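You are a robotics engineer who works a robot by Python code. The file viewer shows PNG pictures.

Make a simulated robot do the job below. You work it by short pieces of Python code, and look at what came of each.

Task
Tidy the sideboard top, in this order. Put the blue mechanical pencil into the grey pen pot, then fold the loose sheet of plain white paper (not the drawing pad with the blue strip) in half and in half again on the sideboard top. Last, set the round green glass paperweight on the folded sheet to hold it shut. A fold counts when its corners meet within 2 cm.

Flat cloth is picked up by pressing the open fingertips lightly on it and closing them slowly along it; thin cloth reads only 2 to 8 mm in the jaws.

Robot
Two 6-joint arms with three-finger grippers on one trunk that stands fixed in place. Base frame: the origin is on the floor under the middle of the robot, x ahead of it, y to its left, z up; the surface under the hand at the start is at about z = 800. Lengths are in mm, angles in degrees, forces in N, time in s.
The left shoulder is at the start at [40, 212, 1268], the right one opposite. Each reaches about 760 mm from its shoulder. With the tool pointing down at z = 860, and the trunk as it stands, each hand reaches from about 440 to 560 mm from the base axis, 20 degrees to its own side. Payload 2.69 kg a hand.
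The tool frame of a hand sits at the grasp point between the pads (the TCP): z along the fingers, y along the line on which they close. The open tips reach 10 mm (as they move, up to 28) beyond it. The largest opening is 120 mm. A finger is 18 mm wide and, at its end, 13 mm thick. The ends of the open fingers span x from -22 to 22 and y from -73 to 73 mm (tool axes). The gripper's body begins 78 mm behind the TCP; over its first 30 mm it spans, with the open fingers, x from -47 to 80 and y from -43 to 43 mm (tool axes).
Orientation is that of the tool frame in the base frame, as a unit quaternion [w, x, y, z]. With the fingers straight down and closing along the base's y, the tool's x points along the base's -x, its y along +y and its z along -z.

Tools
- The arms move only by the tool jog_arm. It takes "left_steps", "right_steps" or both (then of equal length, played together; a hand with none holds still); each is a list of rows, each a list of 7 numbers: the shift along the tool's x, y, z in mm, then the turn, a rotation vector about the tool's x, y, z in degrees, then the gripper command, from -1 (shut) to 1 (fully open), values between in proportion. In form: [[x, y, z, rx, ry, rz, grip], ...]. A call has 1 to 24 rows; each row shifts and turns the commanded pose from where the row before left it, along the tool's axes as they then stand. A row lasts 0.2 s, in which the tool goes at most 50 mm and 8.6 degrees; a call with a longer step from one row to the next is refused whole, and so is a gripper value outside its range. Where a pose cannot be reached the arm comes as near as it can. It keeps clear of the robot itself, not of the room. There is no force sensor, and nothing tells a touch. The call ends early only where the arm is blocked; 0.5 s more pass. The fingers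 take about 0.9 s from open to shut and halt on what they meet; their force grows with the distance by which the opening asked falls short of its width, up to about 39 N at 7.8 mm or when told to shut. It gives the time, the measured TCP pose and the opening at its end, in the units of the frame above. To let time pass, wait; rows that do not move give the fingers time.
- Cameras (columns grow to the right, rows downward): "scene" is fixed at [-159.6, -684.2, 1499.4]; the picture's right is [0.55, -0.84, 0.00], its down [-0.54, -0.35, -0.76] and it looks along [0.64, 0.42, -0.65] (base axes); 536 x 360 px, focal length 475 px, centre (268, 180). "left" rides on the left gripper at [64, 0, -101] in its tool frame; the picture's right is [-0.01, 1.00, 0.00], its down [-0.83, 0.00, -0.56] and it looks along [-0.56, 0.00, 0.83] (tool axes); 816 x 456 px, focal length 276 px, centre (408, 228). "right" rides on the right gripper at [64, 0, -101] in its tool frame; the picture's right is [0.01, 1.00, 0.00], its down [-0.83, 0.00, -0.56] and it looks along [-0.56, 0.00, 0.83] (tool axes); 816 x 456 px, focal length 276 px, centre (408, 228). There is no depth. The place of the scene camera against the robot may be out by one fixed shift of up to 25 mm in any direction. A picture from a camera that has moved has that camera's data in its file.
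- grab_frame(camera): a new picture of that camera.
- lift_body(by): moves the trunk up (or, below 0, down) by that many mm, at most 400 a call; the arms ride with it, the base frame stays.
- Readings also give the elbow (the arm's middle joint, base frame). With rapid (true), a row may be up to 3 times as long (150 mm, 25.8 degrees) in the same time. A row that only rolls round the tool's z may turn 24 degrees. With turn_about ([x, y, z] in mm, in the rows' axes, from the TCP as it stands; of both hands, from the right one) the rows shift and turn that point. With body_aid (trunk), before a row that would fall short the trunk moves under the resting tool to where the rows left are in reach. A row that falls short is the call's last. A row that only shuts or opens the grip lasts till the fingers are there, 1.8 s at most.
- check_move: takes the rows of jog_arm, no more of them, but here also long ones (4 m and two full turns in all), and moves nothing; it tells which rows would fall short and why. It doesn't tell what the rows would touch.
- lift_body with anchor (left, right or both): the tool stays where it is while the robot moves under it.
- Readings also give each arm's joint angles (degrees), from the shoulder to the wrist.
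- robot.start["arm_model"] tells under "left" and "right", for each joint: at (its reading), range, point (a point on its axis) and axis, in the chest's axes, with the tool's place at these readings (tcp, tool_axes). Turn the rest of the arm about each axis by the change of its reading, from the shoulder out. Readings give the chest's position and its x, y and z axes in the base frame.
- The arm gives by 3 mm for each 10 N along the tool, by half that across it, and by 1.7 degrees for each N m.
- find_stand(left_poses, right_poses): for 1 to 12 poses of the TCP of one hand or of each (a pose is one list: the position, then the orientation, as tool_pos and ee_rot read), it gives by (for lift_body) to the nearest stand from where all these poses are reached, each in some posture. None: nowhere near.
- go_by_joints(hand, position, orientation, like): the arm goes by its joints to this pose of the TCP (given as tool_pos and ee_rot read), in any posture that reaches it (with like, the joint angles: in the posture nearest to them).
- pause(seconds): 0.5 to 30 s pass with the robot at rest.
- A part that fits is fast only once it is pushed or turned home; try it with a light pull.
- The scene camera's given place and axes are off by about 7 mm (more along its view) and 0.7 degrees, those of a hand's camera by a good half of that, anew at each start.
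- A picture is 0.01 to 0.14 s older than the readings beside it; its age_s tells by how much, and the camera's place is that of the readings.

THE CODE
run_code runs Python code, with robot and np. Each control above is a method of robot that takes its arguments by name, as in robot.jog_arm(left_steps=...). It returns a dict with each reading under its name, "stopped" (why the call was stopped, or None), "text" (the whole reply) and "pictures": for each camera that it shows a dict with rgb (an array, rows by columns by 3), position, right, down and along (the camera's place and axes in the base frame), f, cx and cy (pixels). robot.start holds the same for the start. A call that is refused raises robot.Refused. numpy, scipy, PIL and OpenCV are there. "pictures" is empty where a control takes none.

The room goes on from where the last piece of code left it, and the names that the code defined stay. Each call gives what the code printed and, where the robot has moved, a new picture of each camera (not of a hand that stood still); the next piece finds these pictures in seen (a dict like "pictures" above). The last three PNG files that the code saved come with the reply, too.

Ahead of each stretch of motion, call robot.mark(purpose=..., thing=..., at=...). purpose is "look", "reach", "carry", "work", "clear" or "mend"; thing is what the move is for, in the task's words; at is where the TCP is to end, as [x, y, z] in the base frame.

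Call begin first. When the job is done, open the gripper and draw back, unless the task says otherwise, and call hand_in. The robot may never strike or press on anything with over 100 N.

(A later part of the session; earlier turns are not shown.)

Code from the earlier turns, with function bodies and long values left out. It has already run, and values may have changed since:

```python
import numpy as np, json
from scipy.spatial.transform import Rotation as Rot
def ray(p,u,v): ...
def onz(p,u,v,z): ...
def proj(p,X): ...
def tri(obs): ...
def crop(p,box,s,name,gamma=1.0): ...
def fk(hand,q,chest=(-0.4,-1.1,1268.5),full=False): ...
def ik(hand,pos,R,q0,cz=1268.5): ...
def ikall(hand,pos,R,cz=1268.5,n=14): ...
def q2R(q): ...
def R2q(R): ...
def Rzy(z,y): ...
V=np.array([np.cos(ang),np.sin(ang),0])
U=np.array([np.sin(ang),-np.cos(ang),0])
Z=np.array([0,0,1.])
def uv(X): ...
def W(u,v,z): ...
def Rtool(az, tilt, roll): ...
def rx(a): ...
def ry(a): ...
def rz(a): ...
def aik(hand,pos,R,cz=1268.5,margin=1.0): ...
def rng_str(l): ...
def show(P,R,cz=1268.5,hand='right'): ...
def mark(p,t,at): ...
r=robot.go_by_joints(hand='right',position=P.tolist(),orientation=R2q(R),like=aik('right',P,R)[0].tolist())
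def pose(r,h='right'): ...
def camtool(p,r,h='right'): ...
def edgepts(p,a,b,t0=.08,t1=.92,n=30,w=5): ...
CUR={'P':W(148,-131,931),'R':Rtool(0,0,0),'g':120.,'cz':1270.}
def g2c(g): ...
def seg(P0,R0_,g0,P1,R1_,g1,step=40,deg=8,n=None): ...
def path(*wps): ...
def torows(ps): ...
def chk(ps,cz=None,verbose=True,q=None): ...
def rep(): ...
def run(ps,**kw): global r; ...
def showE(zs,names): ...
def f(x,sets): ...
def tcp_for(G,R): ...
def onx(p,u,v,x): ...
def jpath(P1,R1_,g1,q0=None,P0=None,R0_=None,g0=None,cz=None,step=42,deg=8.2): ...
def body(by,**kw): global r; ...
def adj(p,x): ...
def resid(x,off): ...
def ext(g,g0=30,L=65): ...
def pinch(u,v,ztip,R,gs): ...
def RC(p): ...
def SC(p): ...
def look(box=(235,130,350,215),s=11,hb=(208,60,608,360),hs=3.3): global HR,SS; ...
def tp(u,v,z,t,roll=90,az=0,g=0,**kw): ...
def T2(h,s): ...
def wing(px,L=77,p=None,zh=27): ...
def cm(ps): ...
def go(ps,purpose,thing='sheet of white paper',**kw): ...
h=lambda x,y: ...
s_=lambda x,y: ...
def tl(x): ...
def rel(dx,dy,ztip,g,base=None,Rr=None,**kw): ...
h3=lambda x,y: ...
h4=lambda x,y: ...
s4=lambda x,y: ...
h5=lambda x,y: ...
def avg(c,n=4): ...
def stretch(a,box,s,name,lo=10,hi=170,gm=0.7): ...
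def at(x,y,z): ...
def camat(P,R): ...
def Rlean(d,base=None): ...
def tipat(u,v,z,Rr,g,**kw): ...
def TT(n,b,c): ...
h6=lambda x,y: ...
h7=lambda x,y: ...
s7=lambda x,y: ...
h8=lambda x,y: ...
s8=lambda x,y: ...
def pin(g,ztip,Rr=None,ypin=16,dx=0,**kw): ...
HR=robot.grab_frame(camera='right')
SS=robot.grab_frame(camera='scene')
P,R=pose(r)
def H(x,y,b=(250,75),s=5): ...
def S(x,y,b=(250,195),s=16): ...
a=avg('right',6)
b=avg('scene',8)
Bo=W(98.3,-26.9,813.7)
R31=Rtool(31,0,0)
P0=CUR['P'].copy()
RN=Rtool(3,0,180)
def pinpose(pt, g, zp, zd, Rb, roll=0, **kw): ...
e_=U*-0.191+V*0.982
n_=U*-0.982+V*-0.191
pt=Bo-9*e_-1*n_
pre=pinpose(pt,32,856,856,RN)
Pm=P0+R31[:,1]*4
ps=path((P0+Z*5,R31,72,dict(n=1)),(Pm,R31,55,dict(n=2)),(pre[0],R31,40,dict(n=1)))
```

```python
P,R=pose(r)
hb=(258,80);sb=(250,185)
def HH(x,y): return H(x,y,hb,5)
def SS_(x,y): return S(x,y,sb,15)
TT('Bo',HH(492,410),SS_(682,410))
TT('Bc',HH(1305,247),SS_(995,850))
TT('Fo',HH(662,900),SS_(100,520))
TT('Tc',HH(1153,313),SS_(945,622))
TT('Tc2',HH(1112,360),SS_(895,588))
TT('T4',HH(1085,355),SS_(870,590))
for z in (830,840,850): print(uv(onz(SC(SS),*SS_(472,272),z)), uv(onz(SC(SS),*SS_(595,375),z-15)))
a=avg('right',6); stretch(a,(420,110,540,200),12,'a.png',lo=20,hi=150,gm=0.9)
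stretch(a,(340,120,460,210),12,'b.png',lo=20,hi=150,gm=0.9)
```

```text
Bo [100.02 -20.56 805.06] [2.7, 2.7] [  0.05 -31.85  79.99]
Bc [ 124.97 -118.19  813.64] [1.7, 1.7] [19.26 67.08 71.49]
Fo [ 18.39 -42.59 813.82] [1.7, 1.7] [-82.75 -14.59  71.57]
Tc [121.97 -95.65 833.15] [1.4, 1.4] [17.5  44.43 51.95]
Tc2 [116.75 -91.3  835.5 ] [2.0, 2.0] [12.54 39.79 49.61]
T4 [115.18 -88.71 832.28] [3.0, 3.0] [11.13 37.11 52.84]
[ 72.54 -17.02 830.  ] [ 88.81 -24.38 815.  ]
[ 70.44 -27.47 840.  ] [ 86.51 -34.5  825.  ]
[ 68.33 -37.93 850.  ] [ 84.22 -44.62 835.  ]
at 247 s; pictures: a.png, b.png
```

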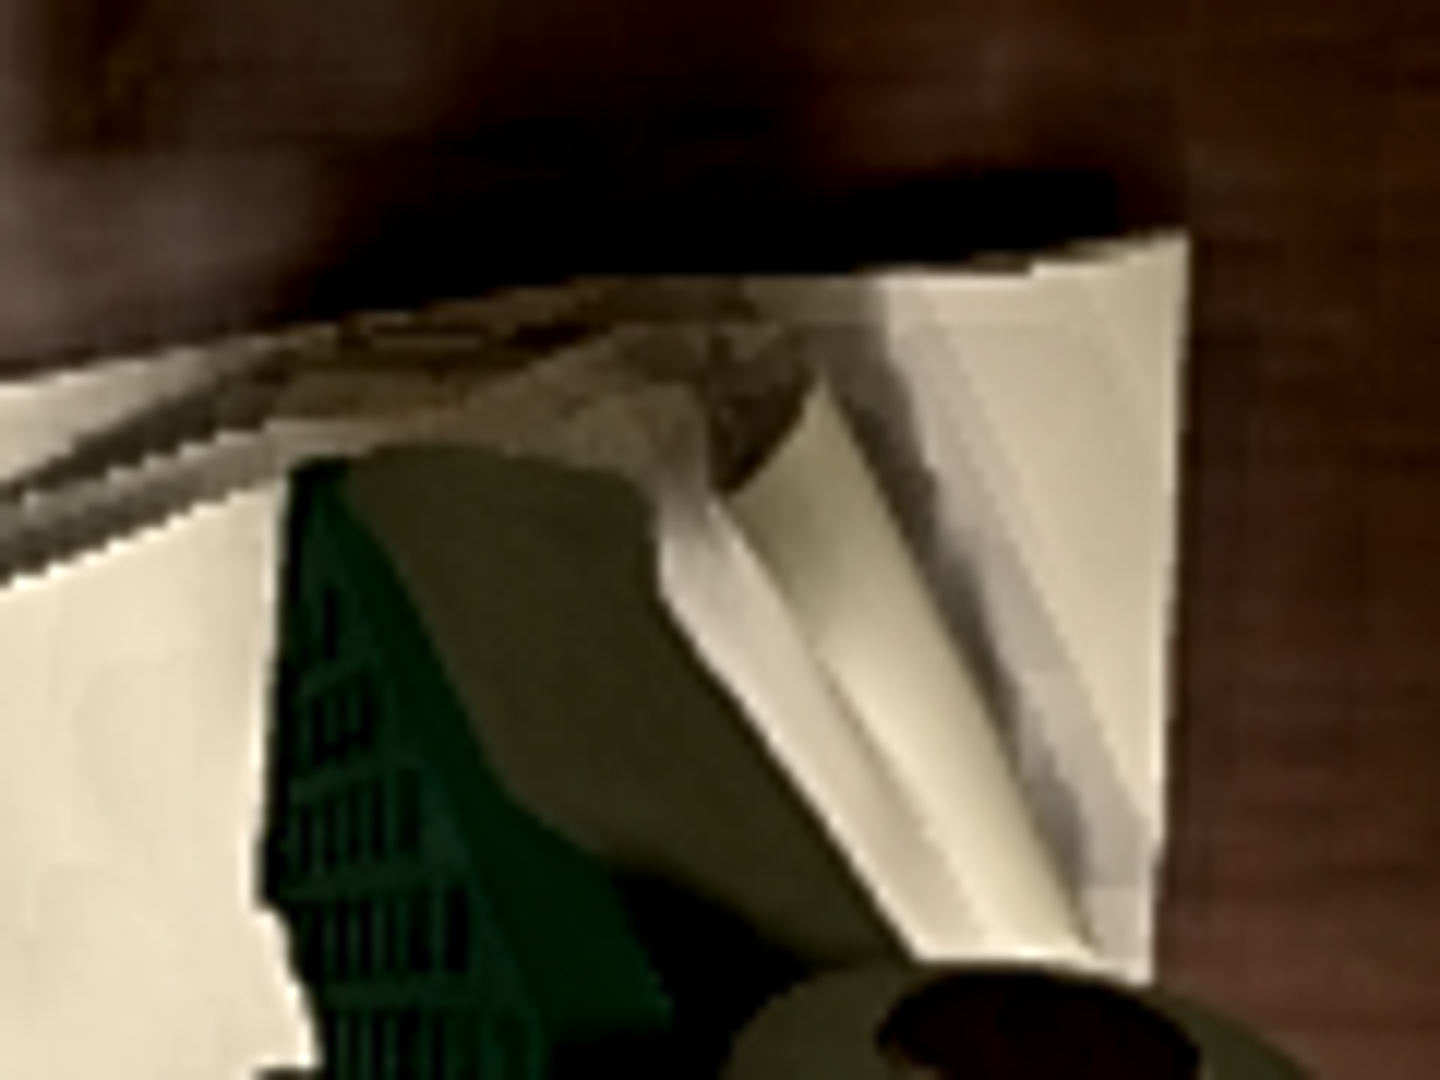

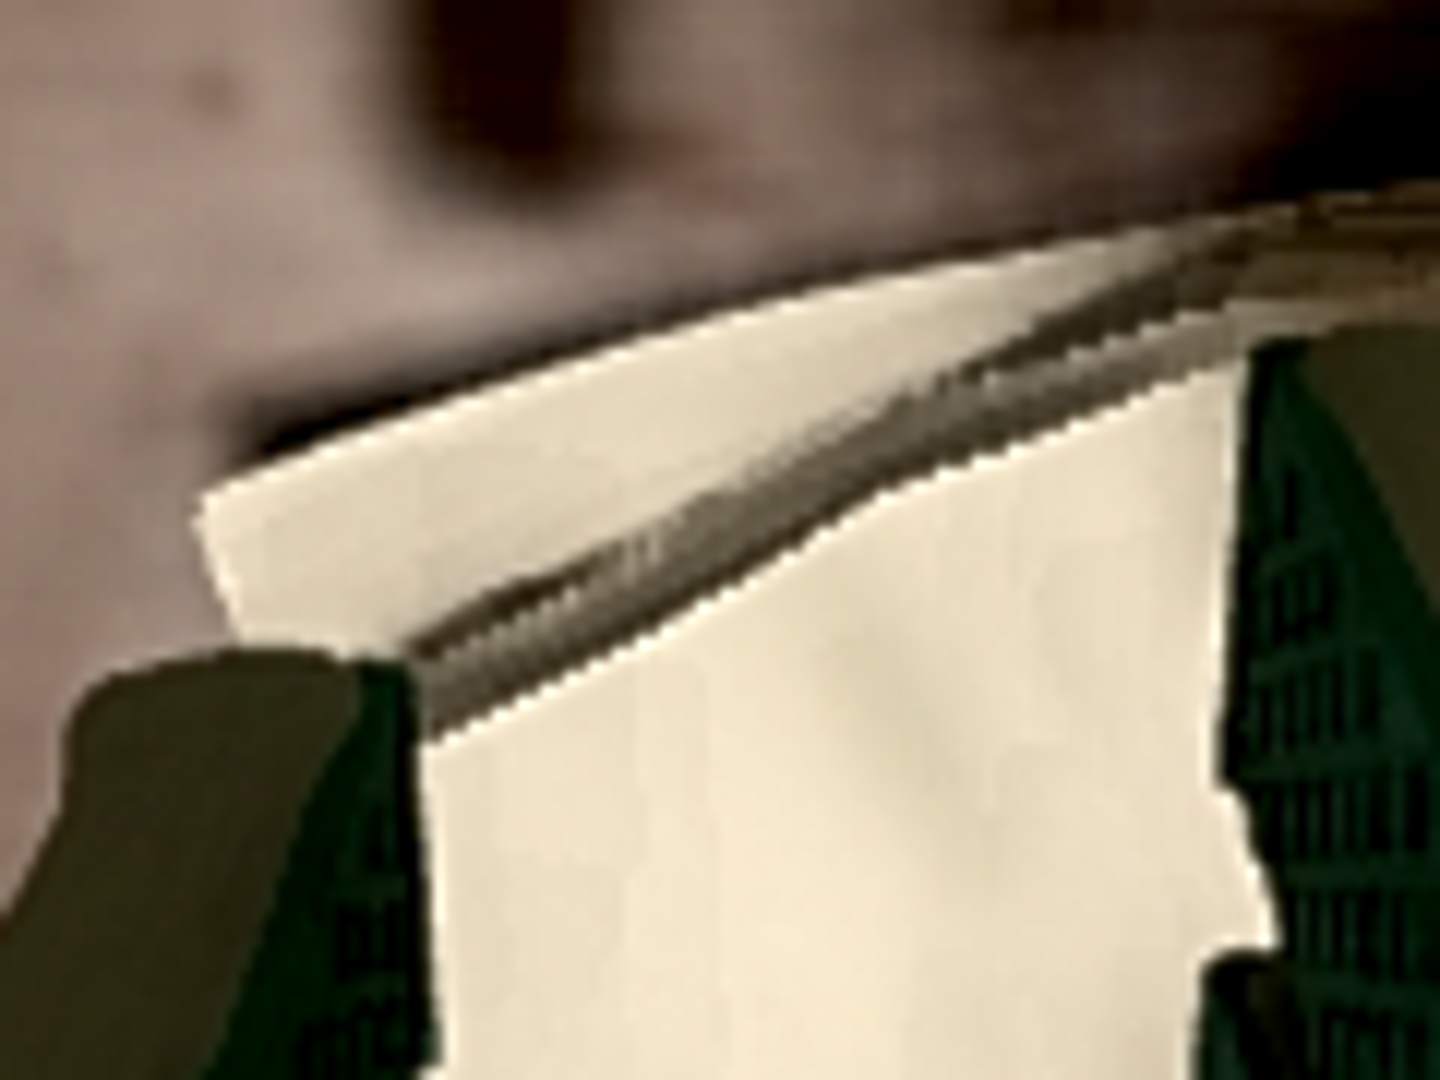

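```python
for z in (803,808,813): print('Bo',z,R.T@(onz(RC(HR),*HH(492,410),z)-P))
RN=Rtool(4,0,180)
pt=P+R@[2.0,-20.5,0]
pt=pt-(P-CUR['P'])
ps=path(pinpose(pt,32,818,821,RN,n=2))
go(ps,'mend'); look(box=(250,185,335,260),s=15,hb=(288,80,588,300),hs=5)
```

```text
Bo 803 [ -2.97 -34.06  82.06]
Bo 808 [ -1.13 -33.09  77.05]
Bo 813 [  0.71 -32.12  72.05]
t 247.9 stopped None uv [101.99 -47.41 847.8 ] err uvz [-1.64 -2.4   0.37] rot [-0.14  0.26  0.15] gap 31.9 q [38.5, 17.9, 0.0, 52.2, 10.7, -94.3, -147.1] cz 1288.4
at 248 s; pictures: scene, right, a.png, b.png
```

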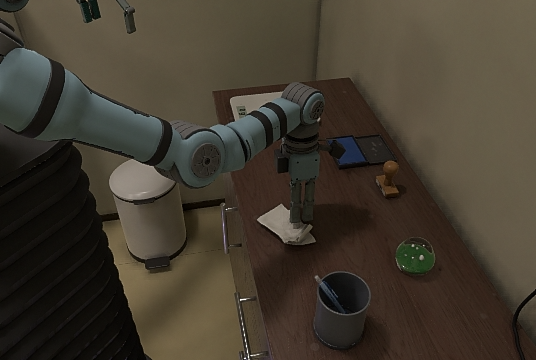

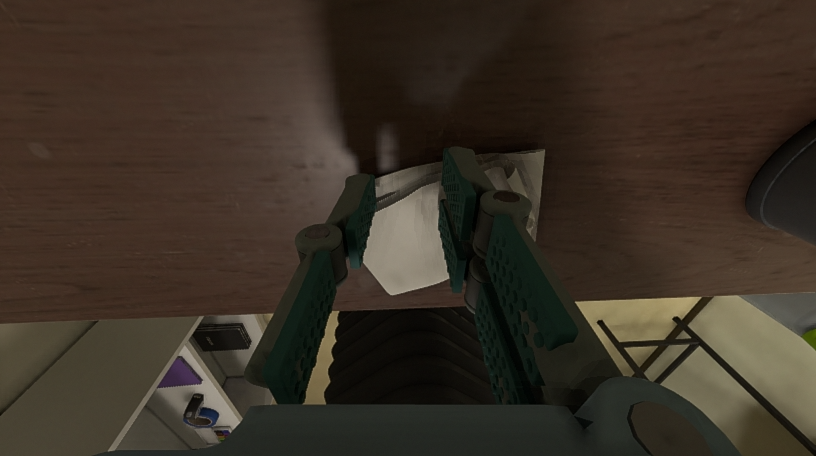

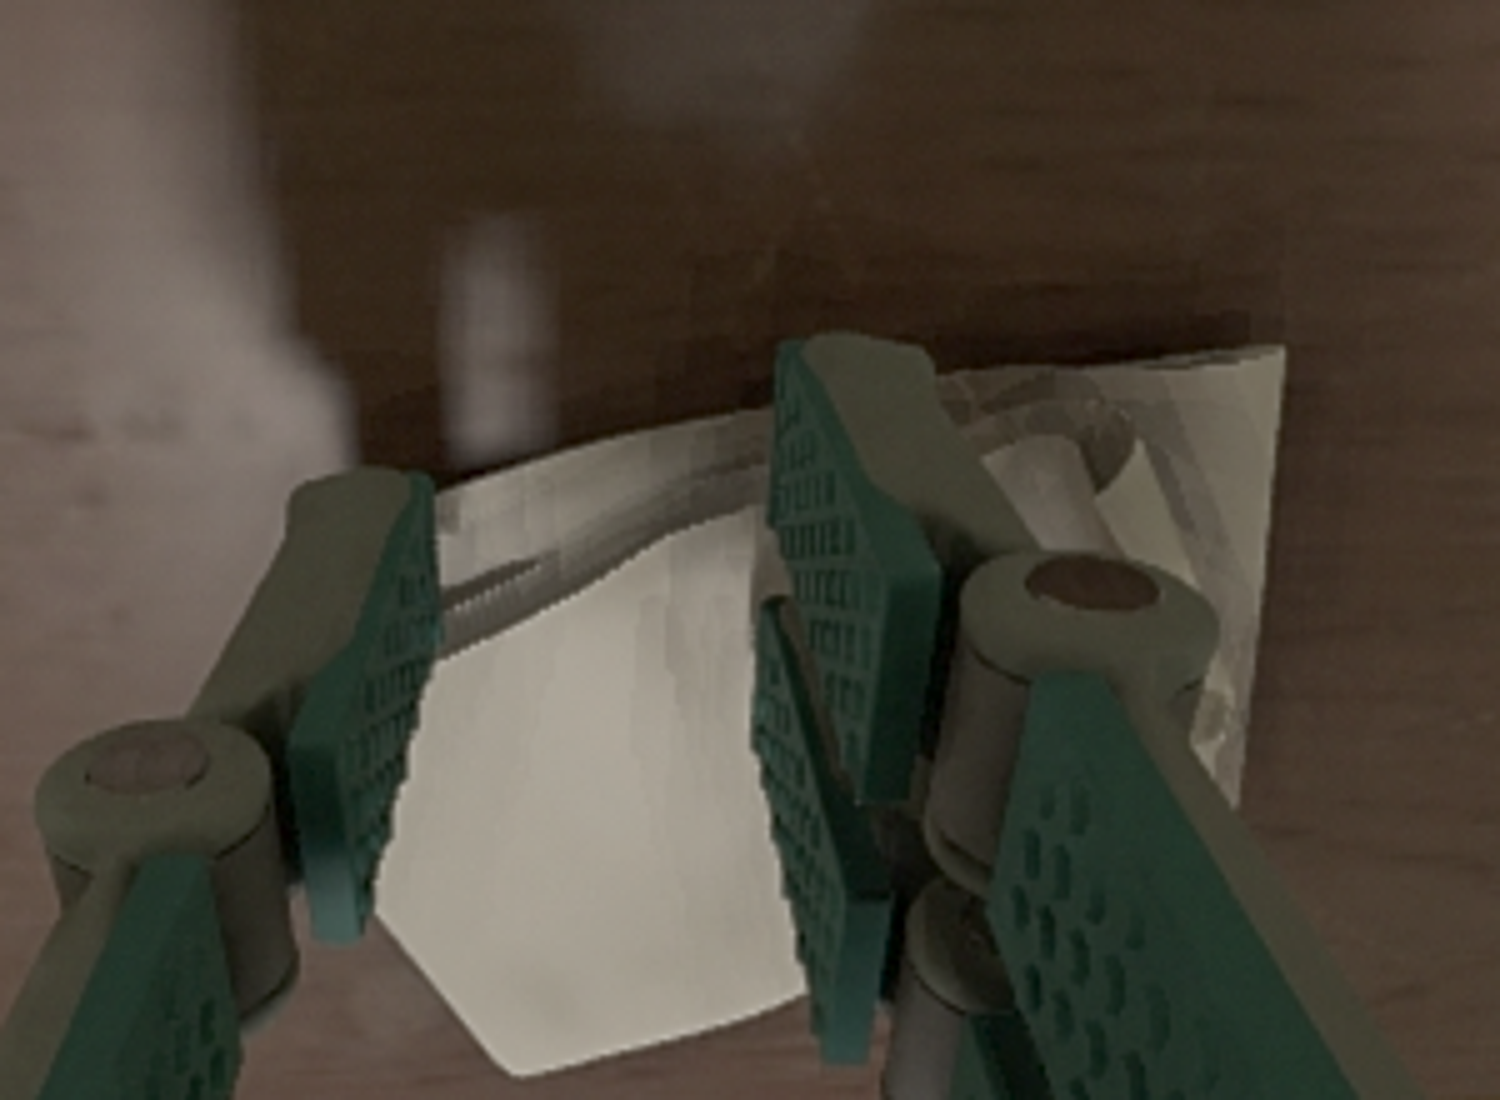

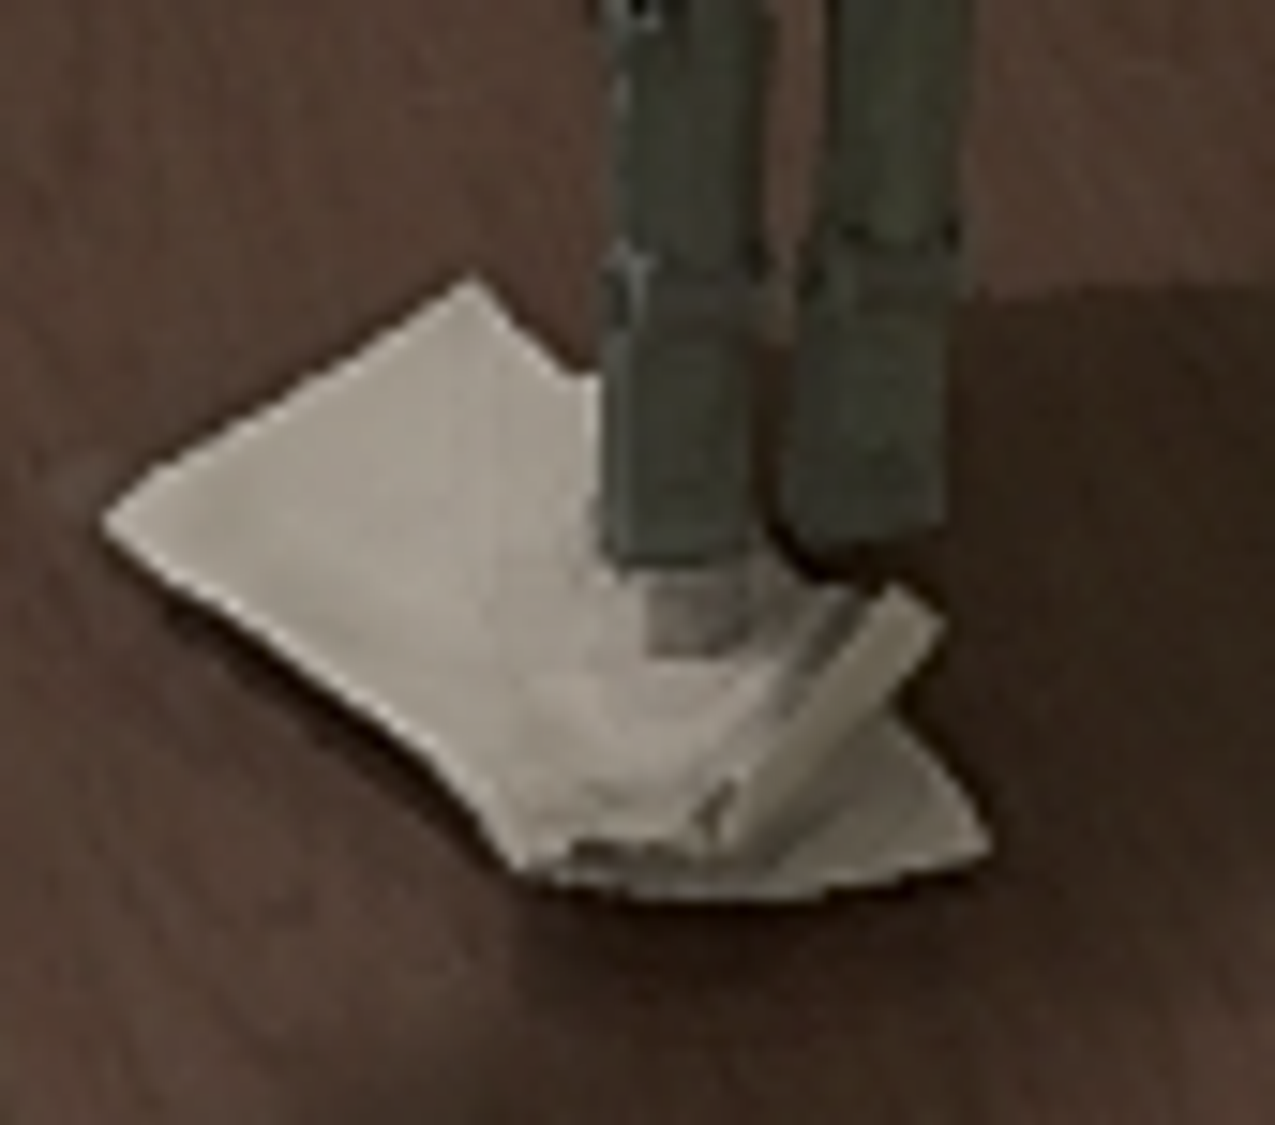

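```python
P,R=pose(r); hb=(288,80)
def TL(x,y,z): return R.T@(onz(RC(HR),*HH(x,y),z)-P)
for n,p in dict(b1=(437,492),b2=(600,440),b3=(770,405),l3=(440,612),l3b=(700,475),l4=(440,660),l4b=(750,505)).items():
    print(n,[tuple(np.round(TL(*p,z)[:2],1)) for z in (803,808,813,820)])
TT('Bc',HH(1285,346),SS_(995,850))
TT('Fo',HH(517,1078),SS_(100,520))
TT('Tc',HH(1140,438),SS_(945,622))
TT('Tc2',HH(1097,495),SS_(895,588))
# two hand views
HP=seen['right']
print(HP['position'],HR['position'])
# finger tip corners for reference
c=RC(HR)
def proj(c,X):
    d=X-c['position']; return np.array([c['cx']+c['f']*(d@c['right'])/(d@c['along']),c['cy']+c['f']*(d@c['down'])/(d@c['along'])])
for t in ([9,-16,28],[-9,-16,28],[22,16,28],[4,16,28],[-22,16,28]): print(t,(proj(c,P+R@t)+0.5-hb)*5)
```

```text
b1 [(np.float64(0.4), np.float64(-16.2)), (np.float64(2.6), np.float64(-15.6)), (np.float64(4.7), np.float64(-14.9)), (np.float64(7.7), np.float64(-14.0))]
b2 [(np.float64(6.0), np.float64(2.1)), (np.float64(7.9), np.float64(2.1)), (np.float64(9.9), np.float64(2.1)), (np.float64(12.6), np.float64(2.1))]
b3 [(np.float64(9.4), np.float64(20.8)), (np.float64(11.3), np.float64(20.2)), (np.float64(13.1), np.float64(19.5)), (np.float64(15.7), np.float64(18.6))]
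l3 [(np.float64(-14.8), np.float64(-16.9)), (np.float64(-12.1), np.float64(-16.3)), (np.float64(-9.4), np.float64(-15.6)), (np.float64(-5.7), np.float64(-14.7))]
l3b [(np.float64(1.5), np.float64(13.4)), (np.float64(3.6), np.float64(13.0)), (np.float64(5.7), np.float64(12.6)), (np.float64(8.7), np.float64(12.1))]
l4 [(np.float64(-21.4), np.float64(-17.4)), (np.float64(-18.5), np.float64(-16.7)), (np.float64(-15.6), np.float64(-16.0)), (np.float64(-11.5), np.float64(-15.1))]
l4b [(np.float64(-2.4), np.float64(19.3)), (np.float64(-0.2), np.float64(18.7)), (np.float64(2.1), np.float64(18.1)), (np.float64(5.2), np.float64(17.3))]
Bc [ 124.29 -119.24  815.04] [1.4, 1.4] [17.19 70.84 37.64]
Fo [ 18.17 -44.63 815.58] [1.9, 1.9] [-83.25 -11.06  31.93]
Tc [121.42 -96.83 834.53] [1.3, 1.3] [15.86 49.67 16.64]
Tc2 [116.26 -92.82 837.14] [2.0, 2.0] [10.99 45.49 13.76]
[ 507.1 -405.1  948.6] [ 507.1 -405.1  948.6]
[9, -16, 28] [417.43 475.78]
[-9, -16, 28] [430.66 634.7 ]
[22, 16, 28] [747.53 344.24]
[4, 16, 28] [737.75 520.84]
[-22, 16, 28] [725.87 735.37]
at 248 s; pictures: none, as the robot has not moved
```

```python
pt=pt+U*2.2
ps=path(pinpose(pt,32,804,808.5,RN,n=1),pinpose(pt,32,798.6,803.8,RN,n=2))
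go(ps,'work'); look(box=(250,185,335,260),s=15,hb=(288,80,588,300),hs=5)
def tips():
    P,R=pose(r);g=r['right_finger_gap']
    print('pin',uv(P+R@[0,-g/2-6.5,ext(g)]),'pair',uv(P+R@[-13,g/2+6.5,ext(g)]),uv(P+R@[13,g/2+6.5,ext(g)]))
tips()
```

```text
t 248.8 stopped None uv [105.69 -44.95 831.4 ] err uvz [-0.04 -1.36  2.41] rot [0.27 0.06 0.01] gap 31.9 q [42.0, 16.0, 0.0, 42.2, 6.5, -88.8, -147.6] cz 1287.0
pin [104.32 -25.77 801.11] pair [ 94.48 -71.2  806.06] [120.41 -69.38 806.04]
at 249 s; pictures: scene, right, a.png, b.png
```

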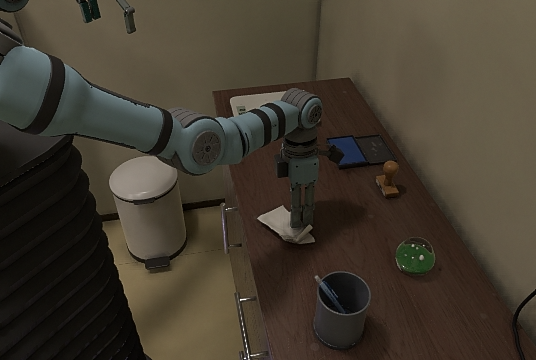

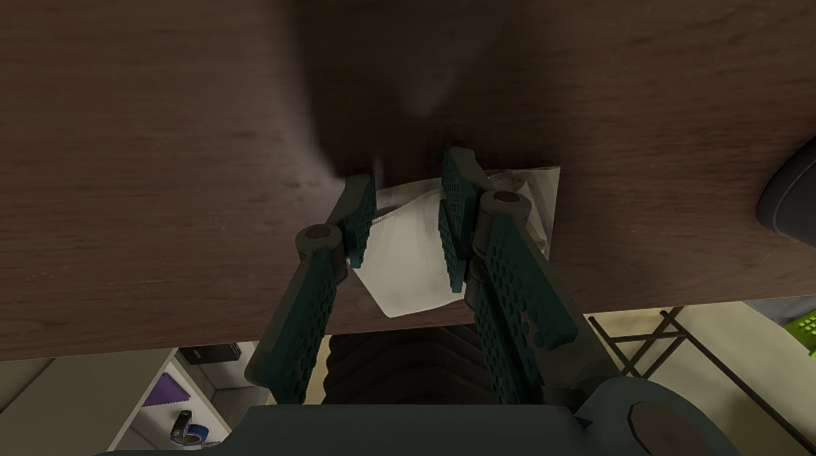

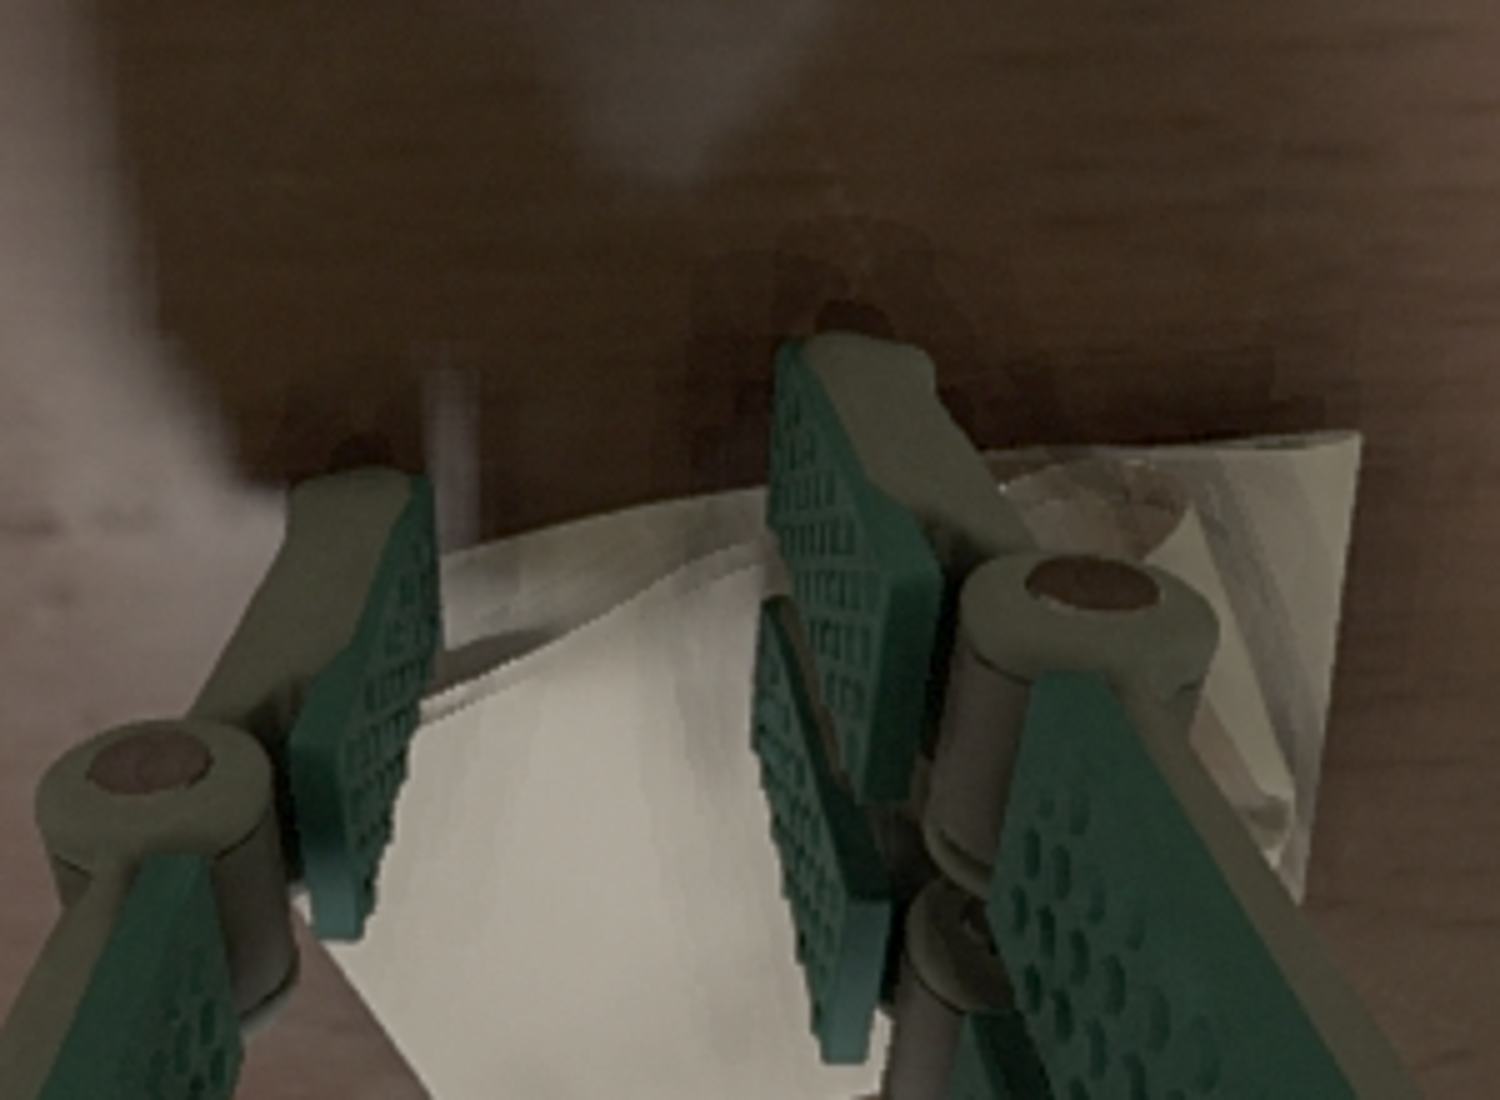

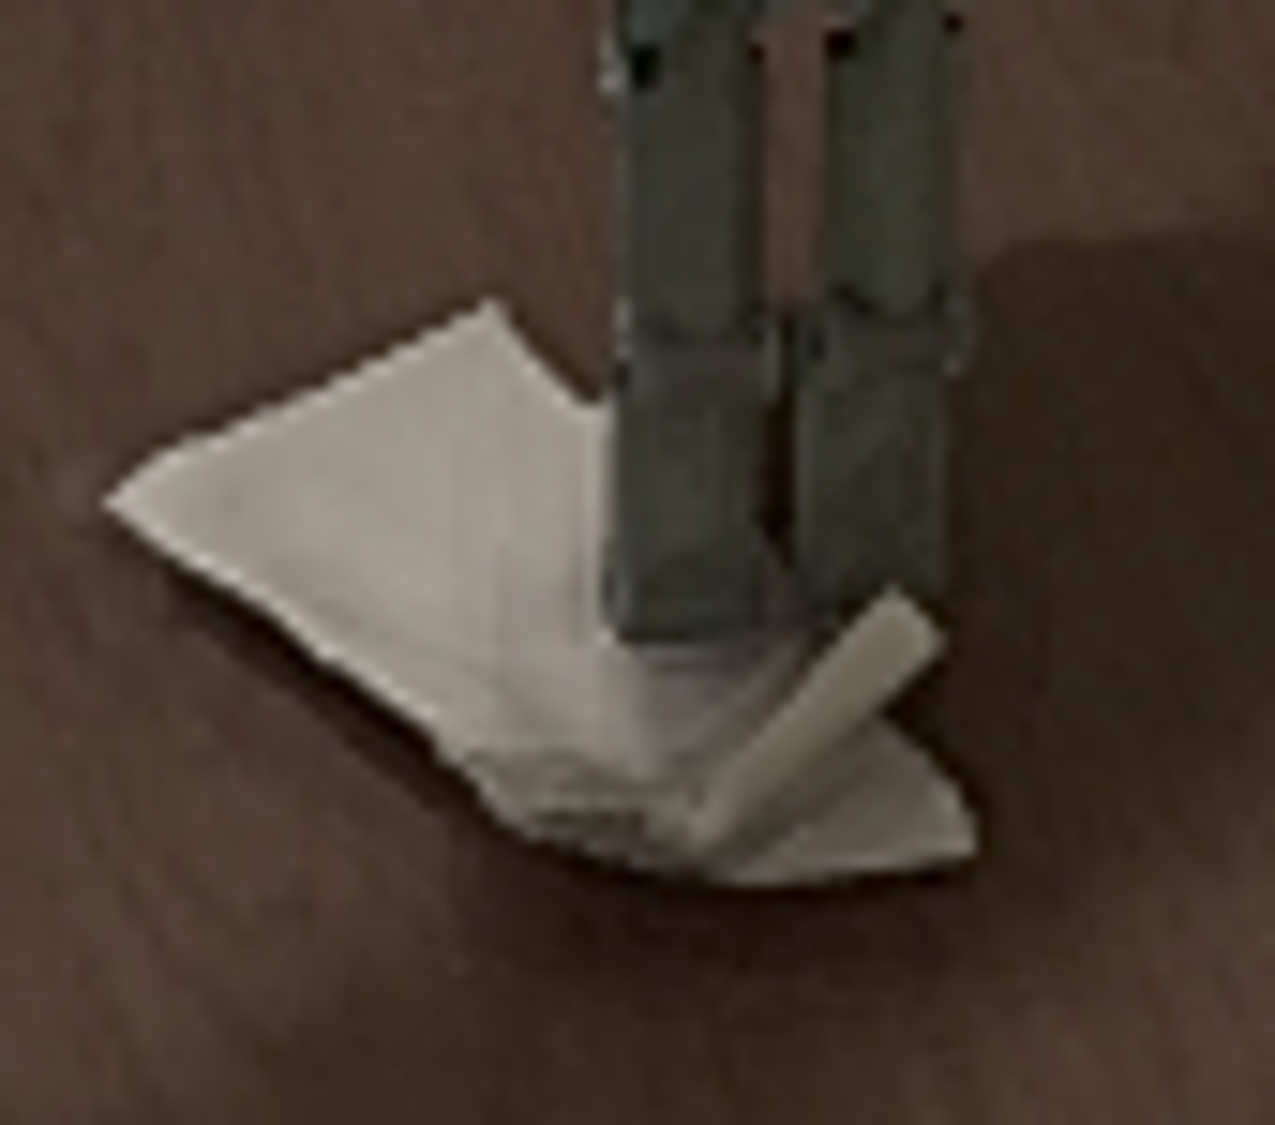

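```python
ps=[pinpose(pt,g,798.4,803.4,RN)[:3] for g in np.linspace(36,60,7)]
go(ps,'work'); look(box=(250,185,335,260),s=15,hb=(288,80,588,300),hs=5); tips()
```

```text
t 250.5 stopped None uv [107.49 -59.09 829.6 ] err uvz [ 0.68 -0.08  2.52] rot [ 0.37 -0.05  0.17] gap 60.2 q [37.9, 18.9, 0.0, 48.1, 11.7, -89.6, -148.8] cz 1287.3
pin [104.99 -24.28 801.16] pair [ 97.32 -98.09 805.68] [123.26 -96.2  805.71]
at 251 s; pictures: scene, right, a.png, b.png
```

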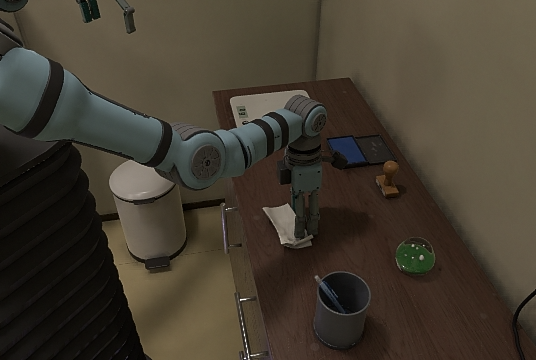

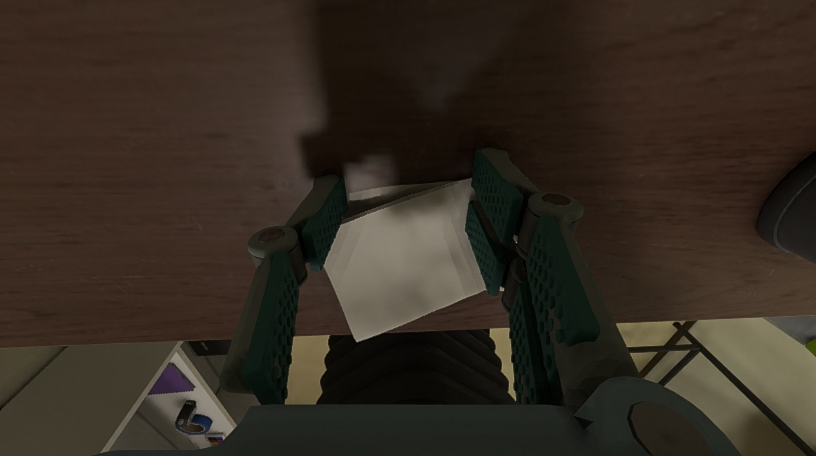

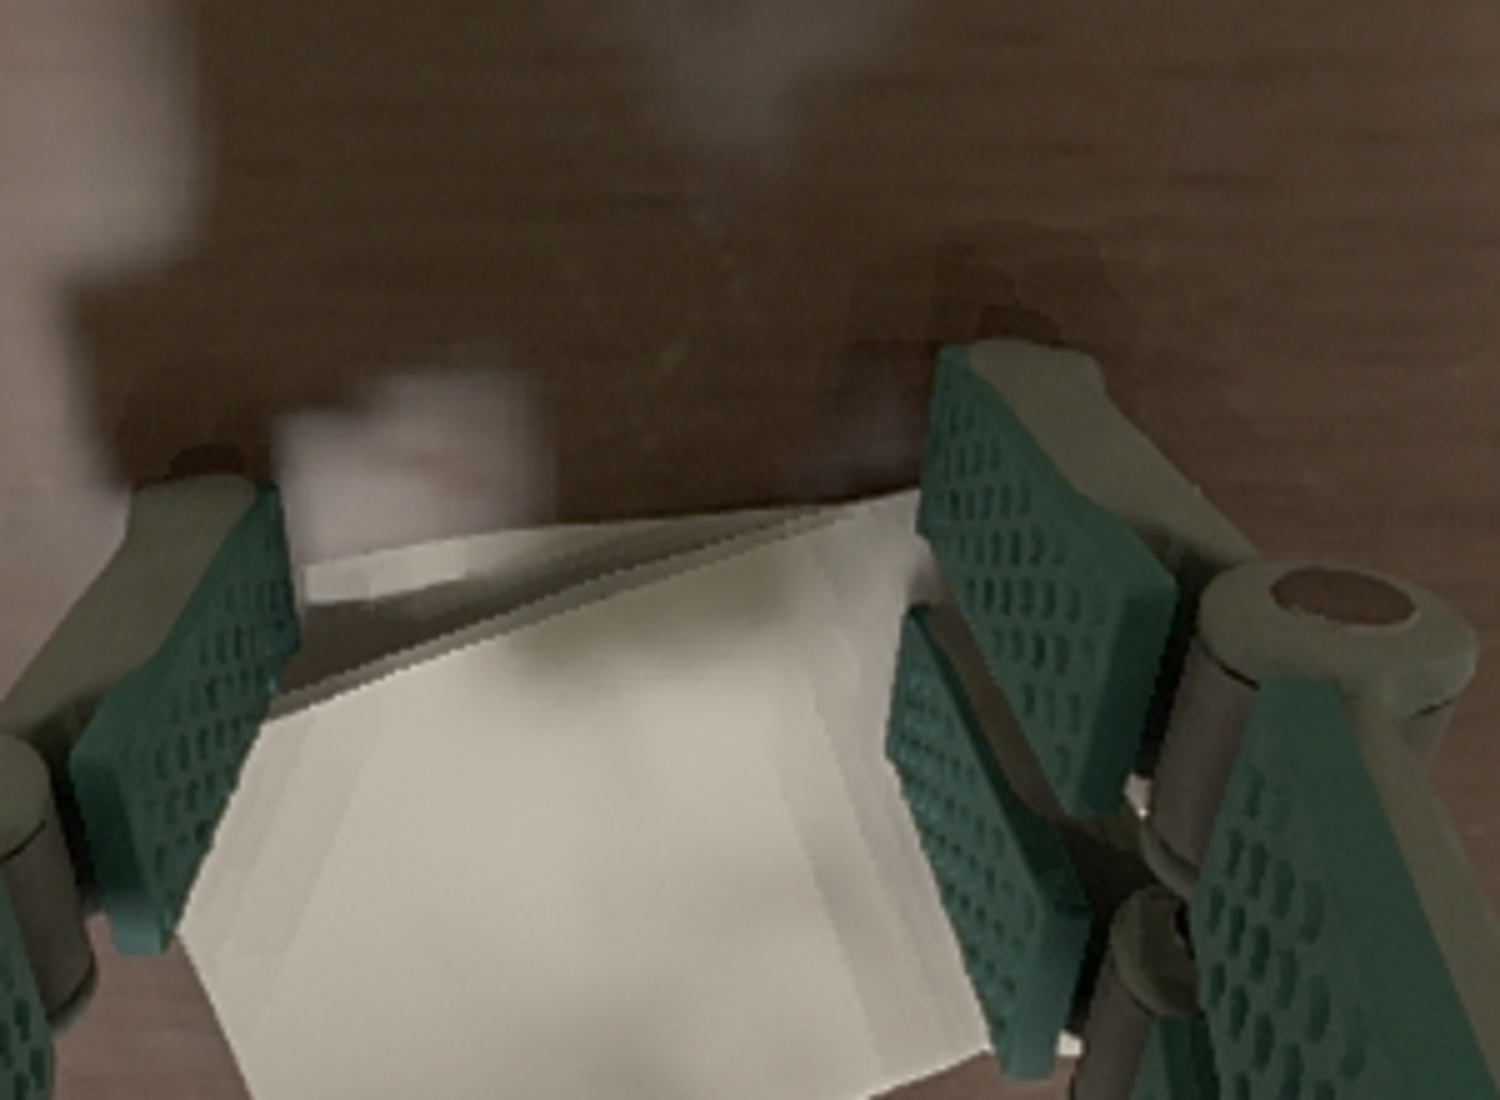

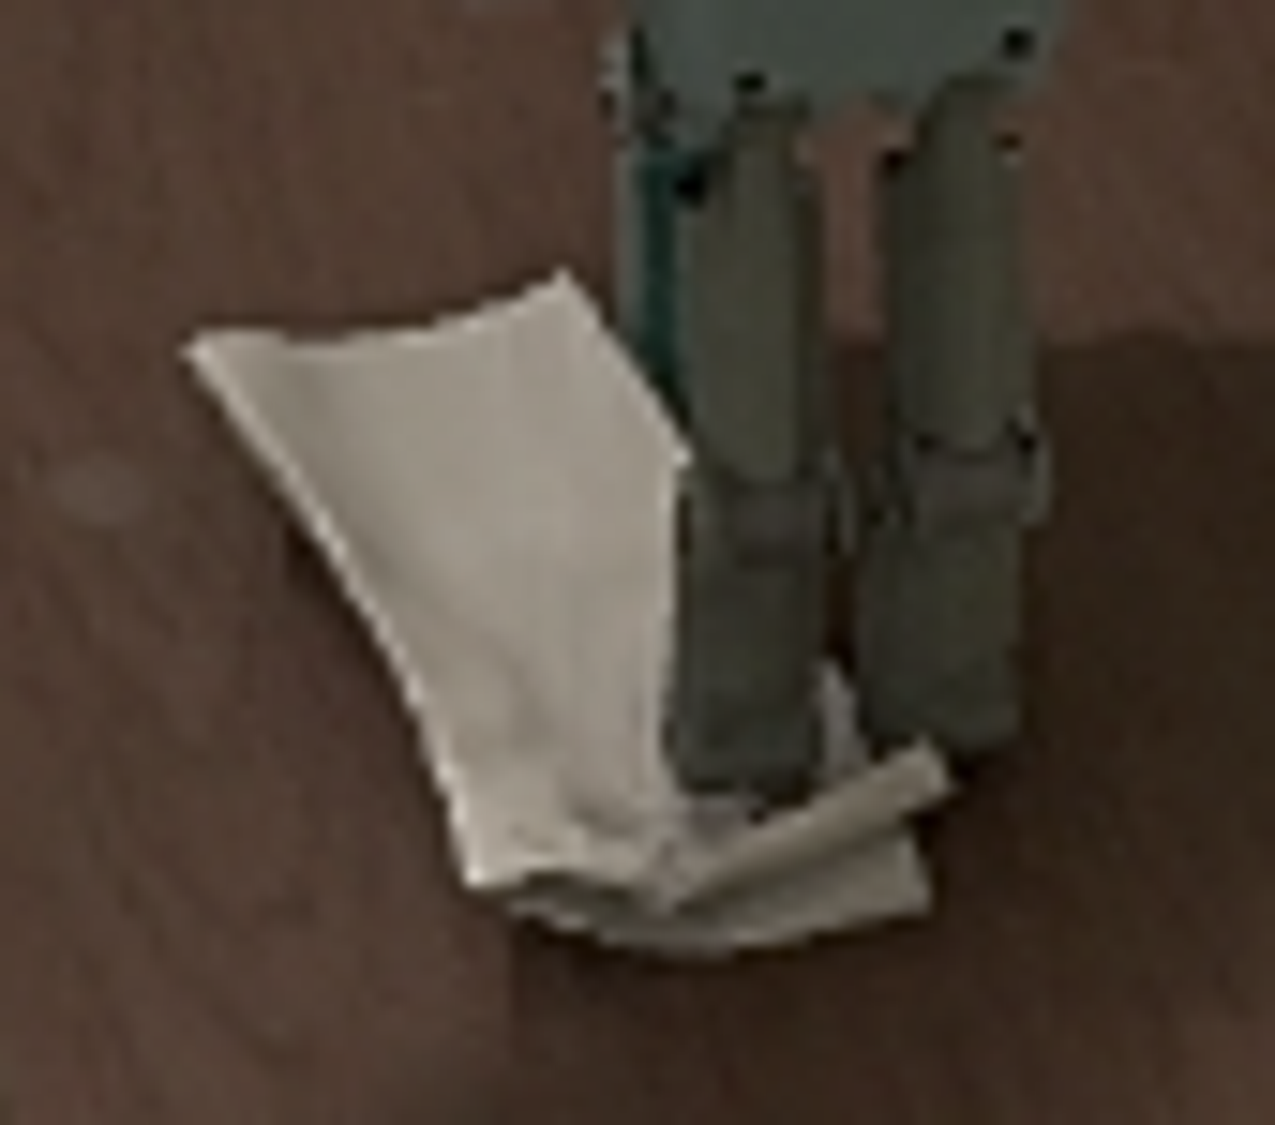

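```python
ps=[pinpose(pt,g,798.4,803.2,RN)[:3] for g in np.linspace(64,76,4)]
go(ps,'work'); look(box=(250,185,335,260),s=15,hb=(288,130,588,370),hs=5); tips()
```

```text
t 251.7 stopped None uv [107.88 -66.57 827.  ] err uvz [0.48 0.94 2.44] rot [ 0.05 -0.11  0.31] gap 75.5 q [36.0, 20.3, 0.0, 50.2, 13.8, -89.6, -149.1] cz 1287.3
pin [104.7  -23.77 800.8 ] pair [  98.38 -112.88  805.47] [ 124.31 -110.92  805.52]
at 252 s; pictures: scene, right, a.png, b.png
```

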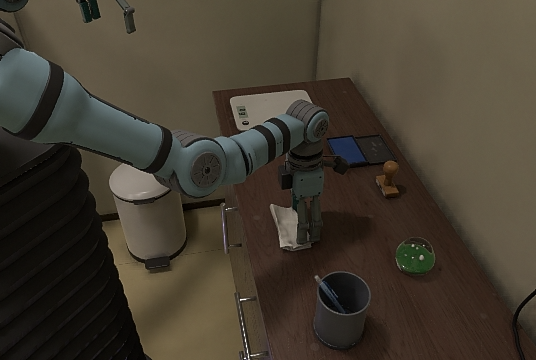

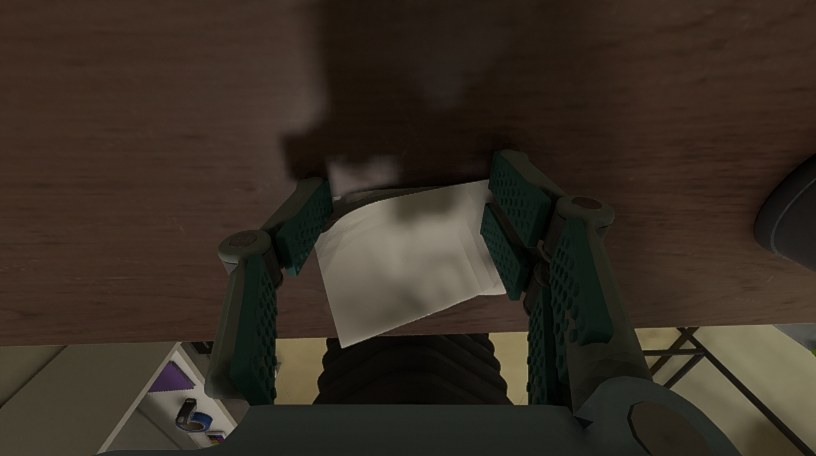

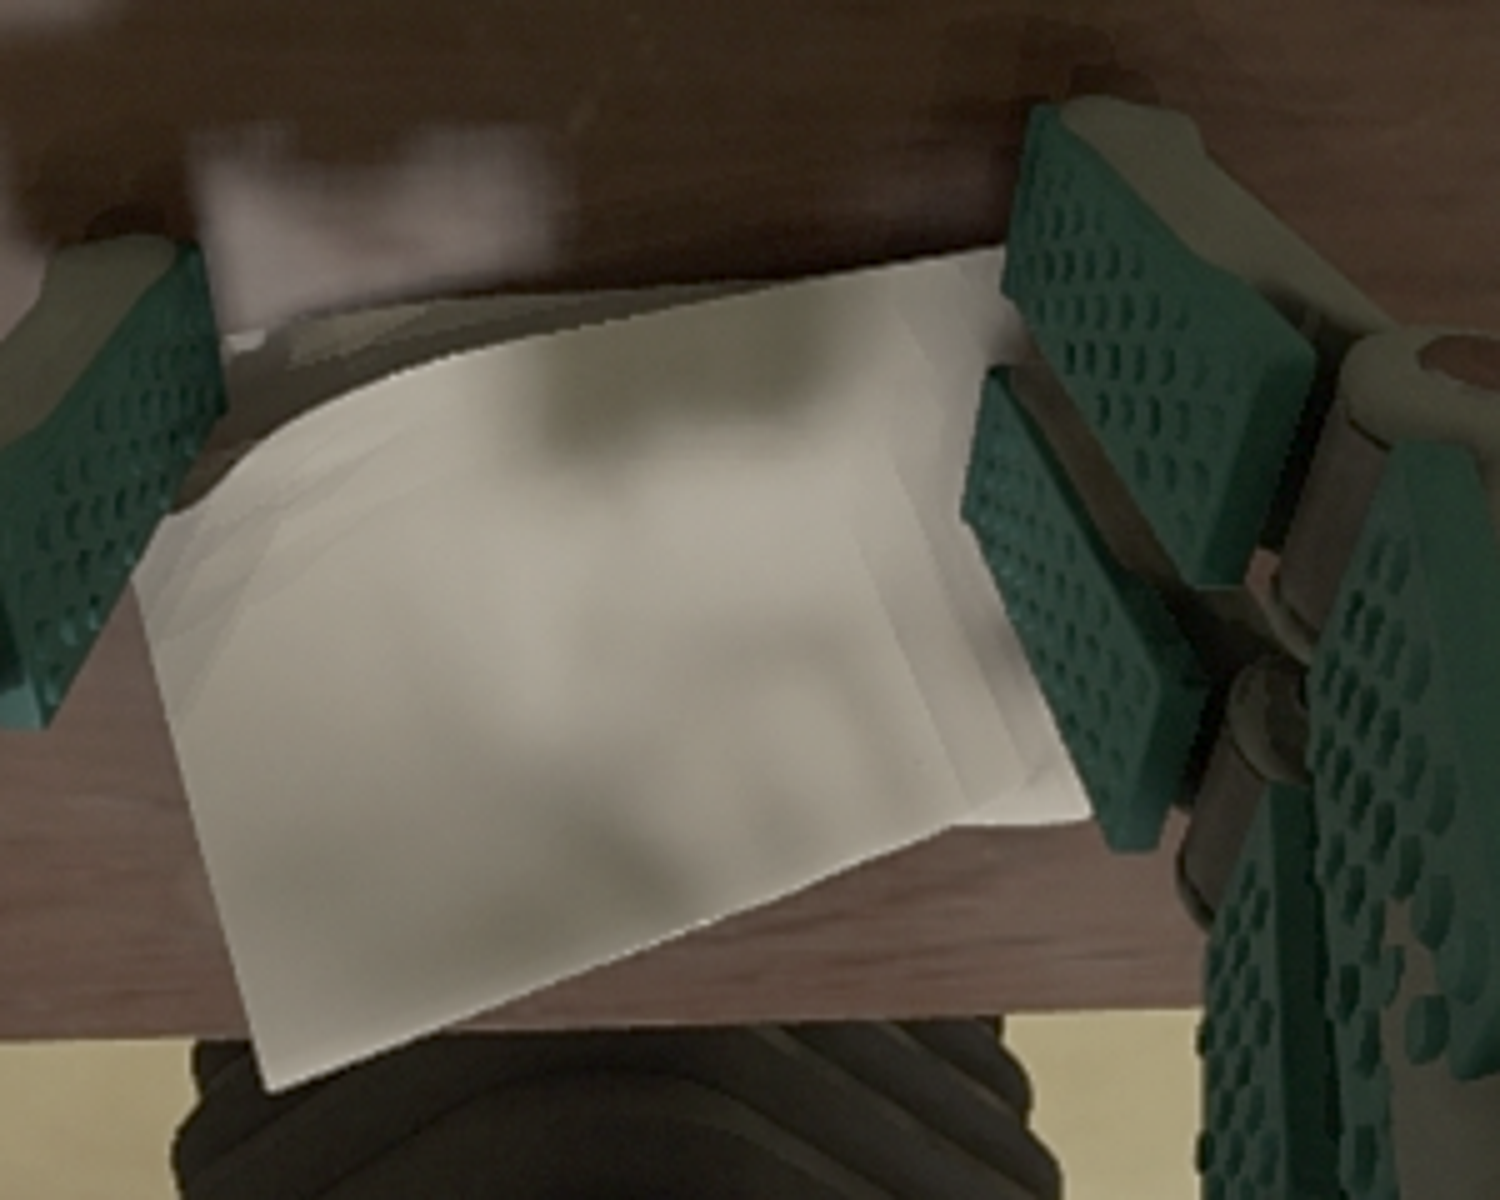

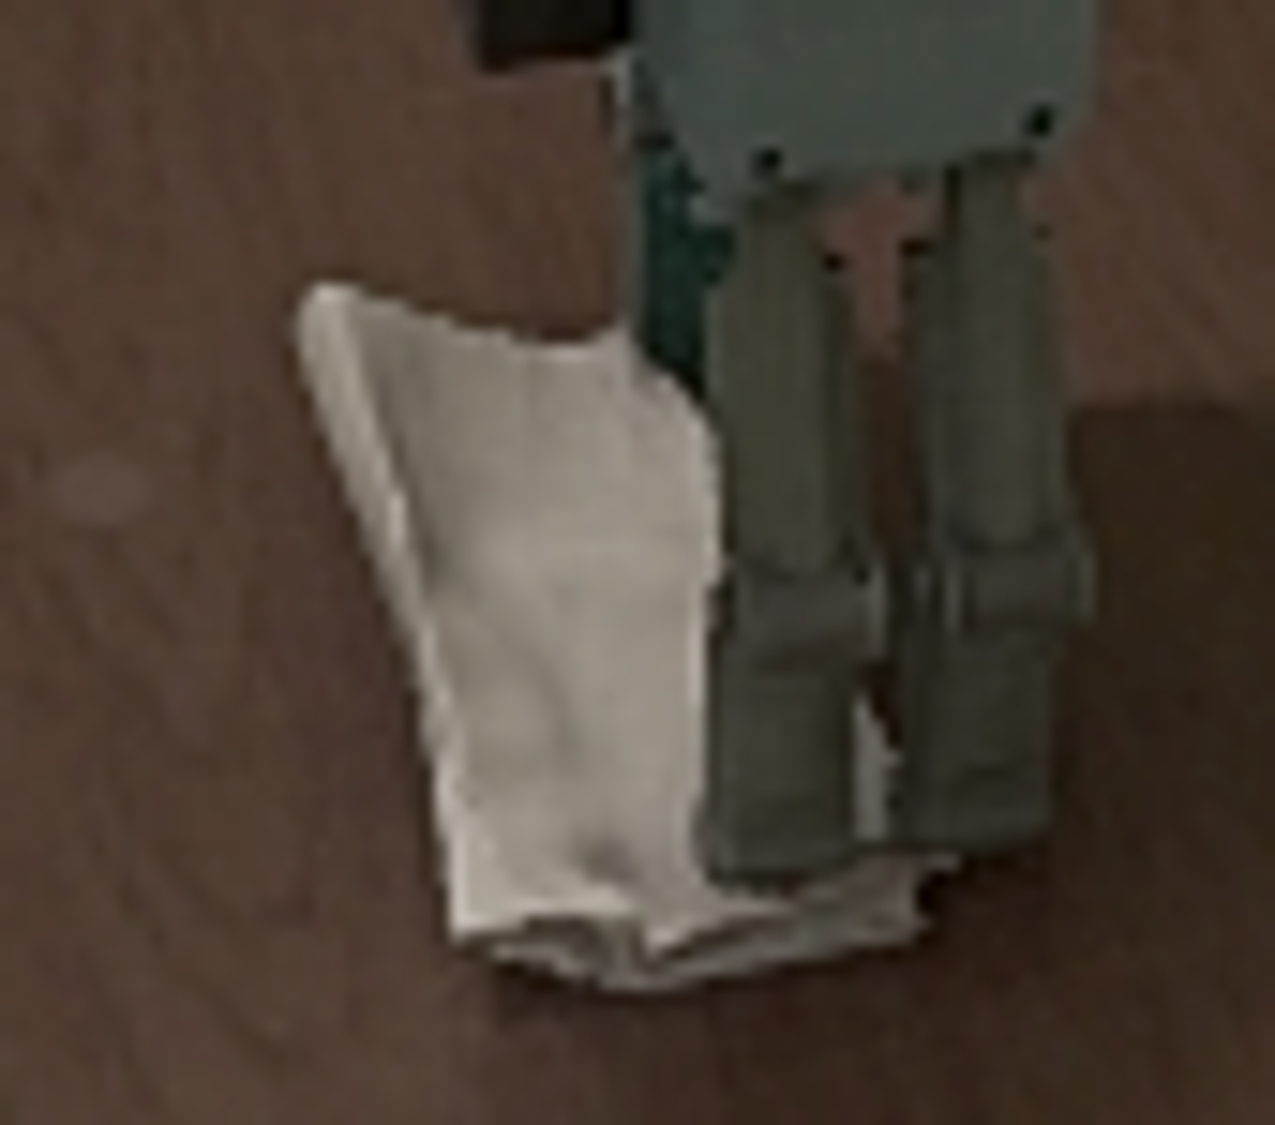

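```python
P,R=pose(r); hb=(288,130)
TT('Fo',HH(270,1090),SS_(335,285))
ps=path(pinpose(pt,76,799.5,800.2,RN,n=2)); ps.append(ps[-1])
go(ps,'work'); tips()
look(box=(250,185,335,260),s=15,hb=(288,130,588,370),hs=5)
```

```text
Fo [ 49.94 -38.94 850.39] [0.7, 0.7] [-55.65 -30.63 -25.16]
t 252.6 stopped None uv [106.96 -69.24 825.9 ] err uvz [-0.52 -0.58  2.26] rot [-0.07 -0.22  0.31] gap 75.5 q [34.0, 21.7, 0.0, 52.9, 17.4, -89.0, -149.2] cz 1287.3
pin [103.74 -25.33 801.6 ] pair [  97.43 -114.56  802.37] [ 123.35 -112.6   802.47]
at 253 s; pictures: scene, a.png, b.png
```

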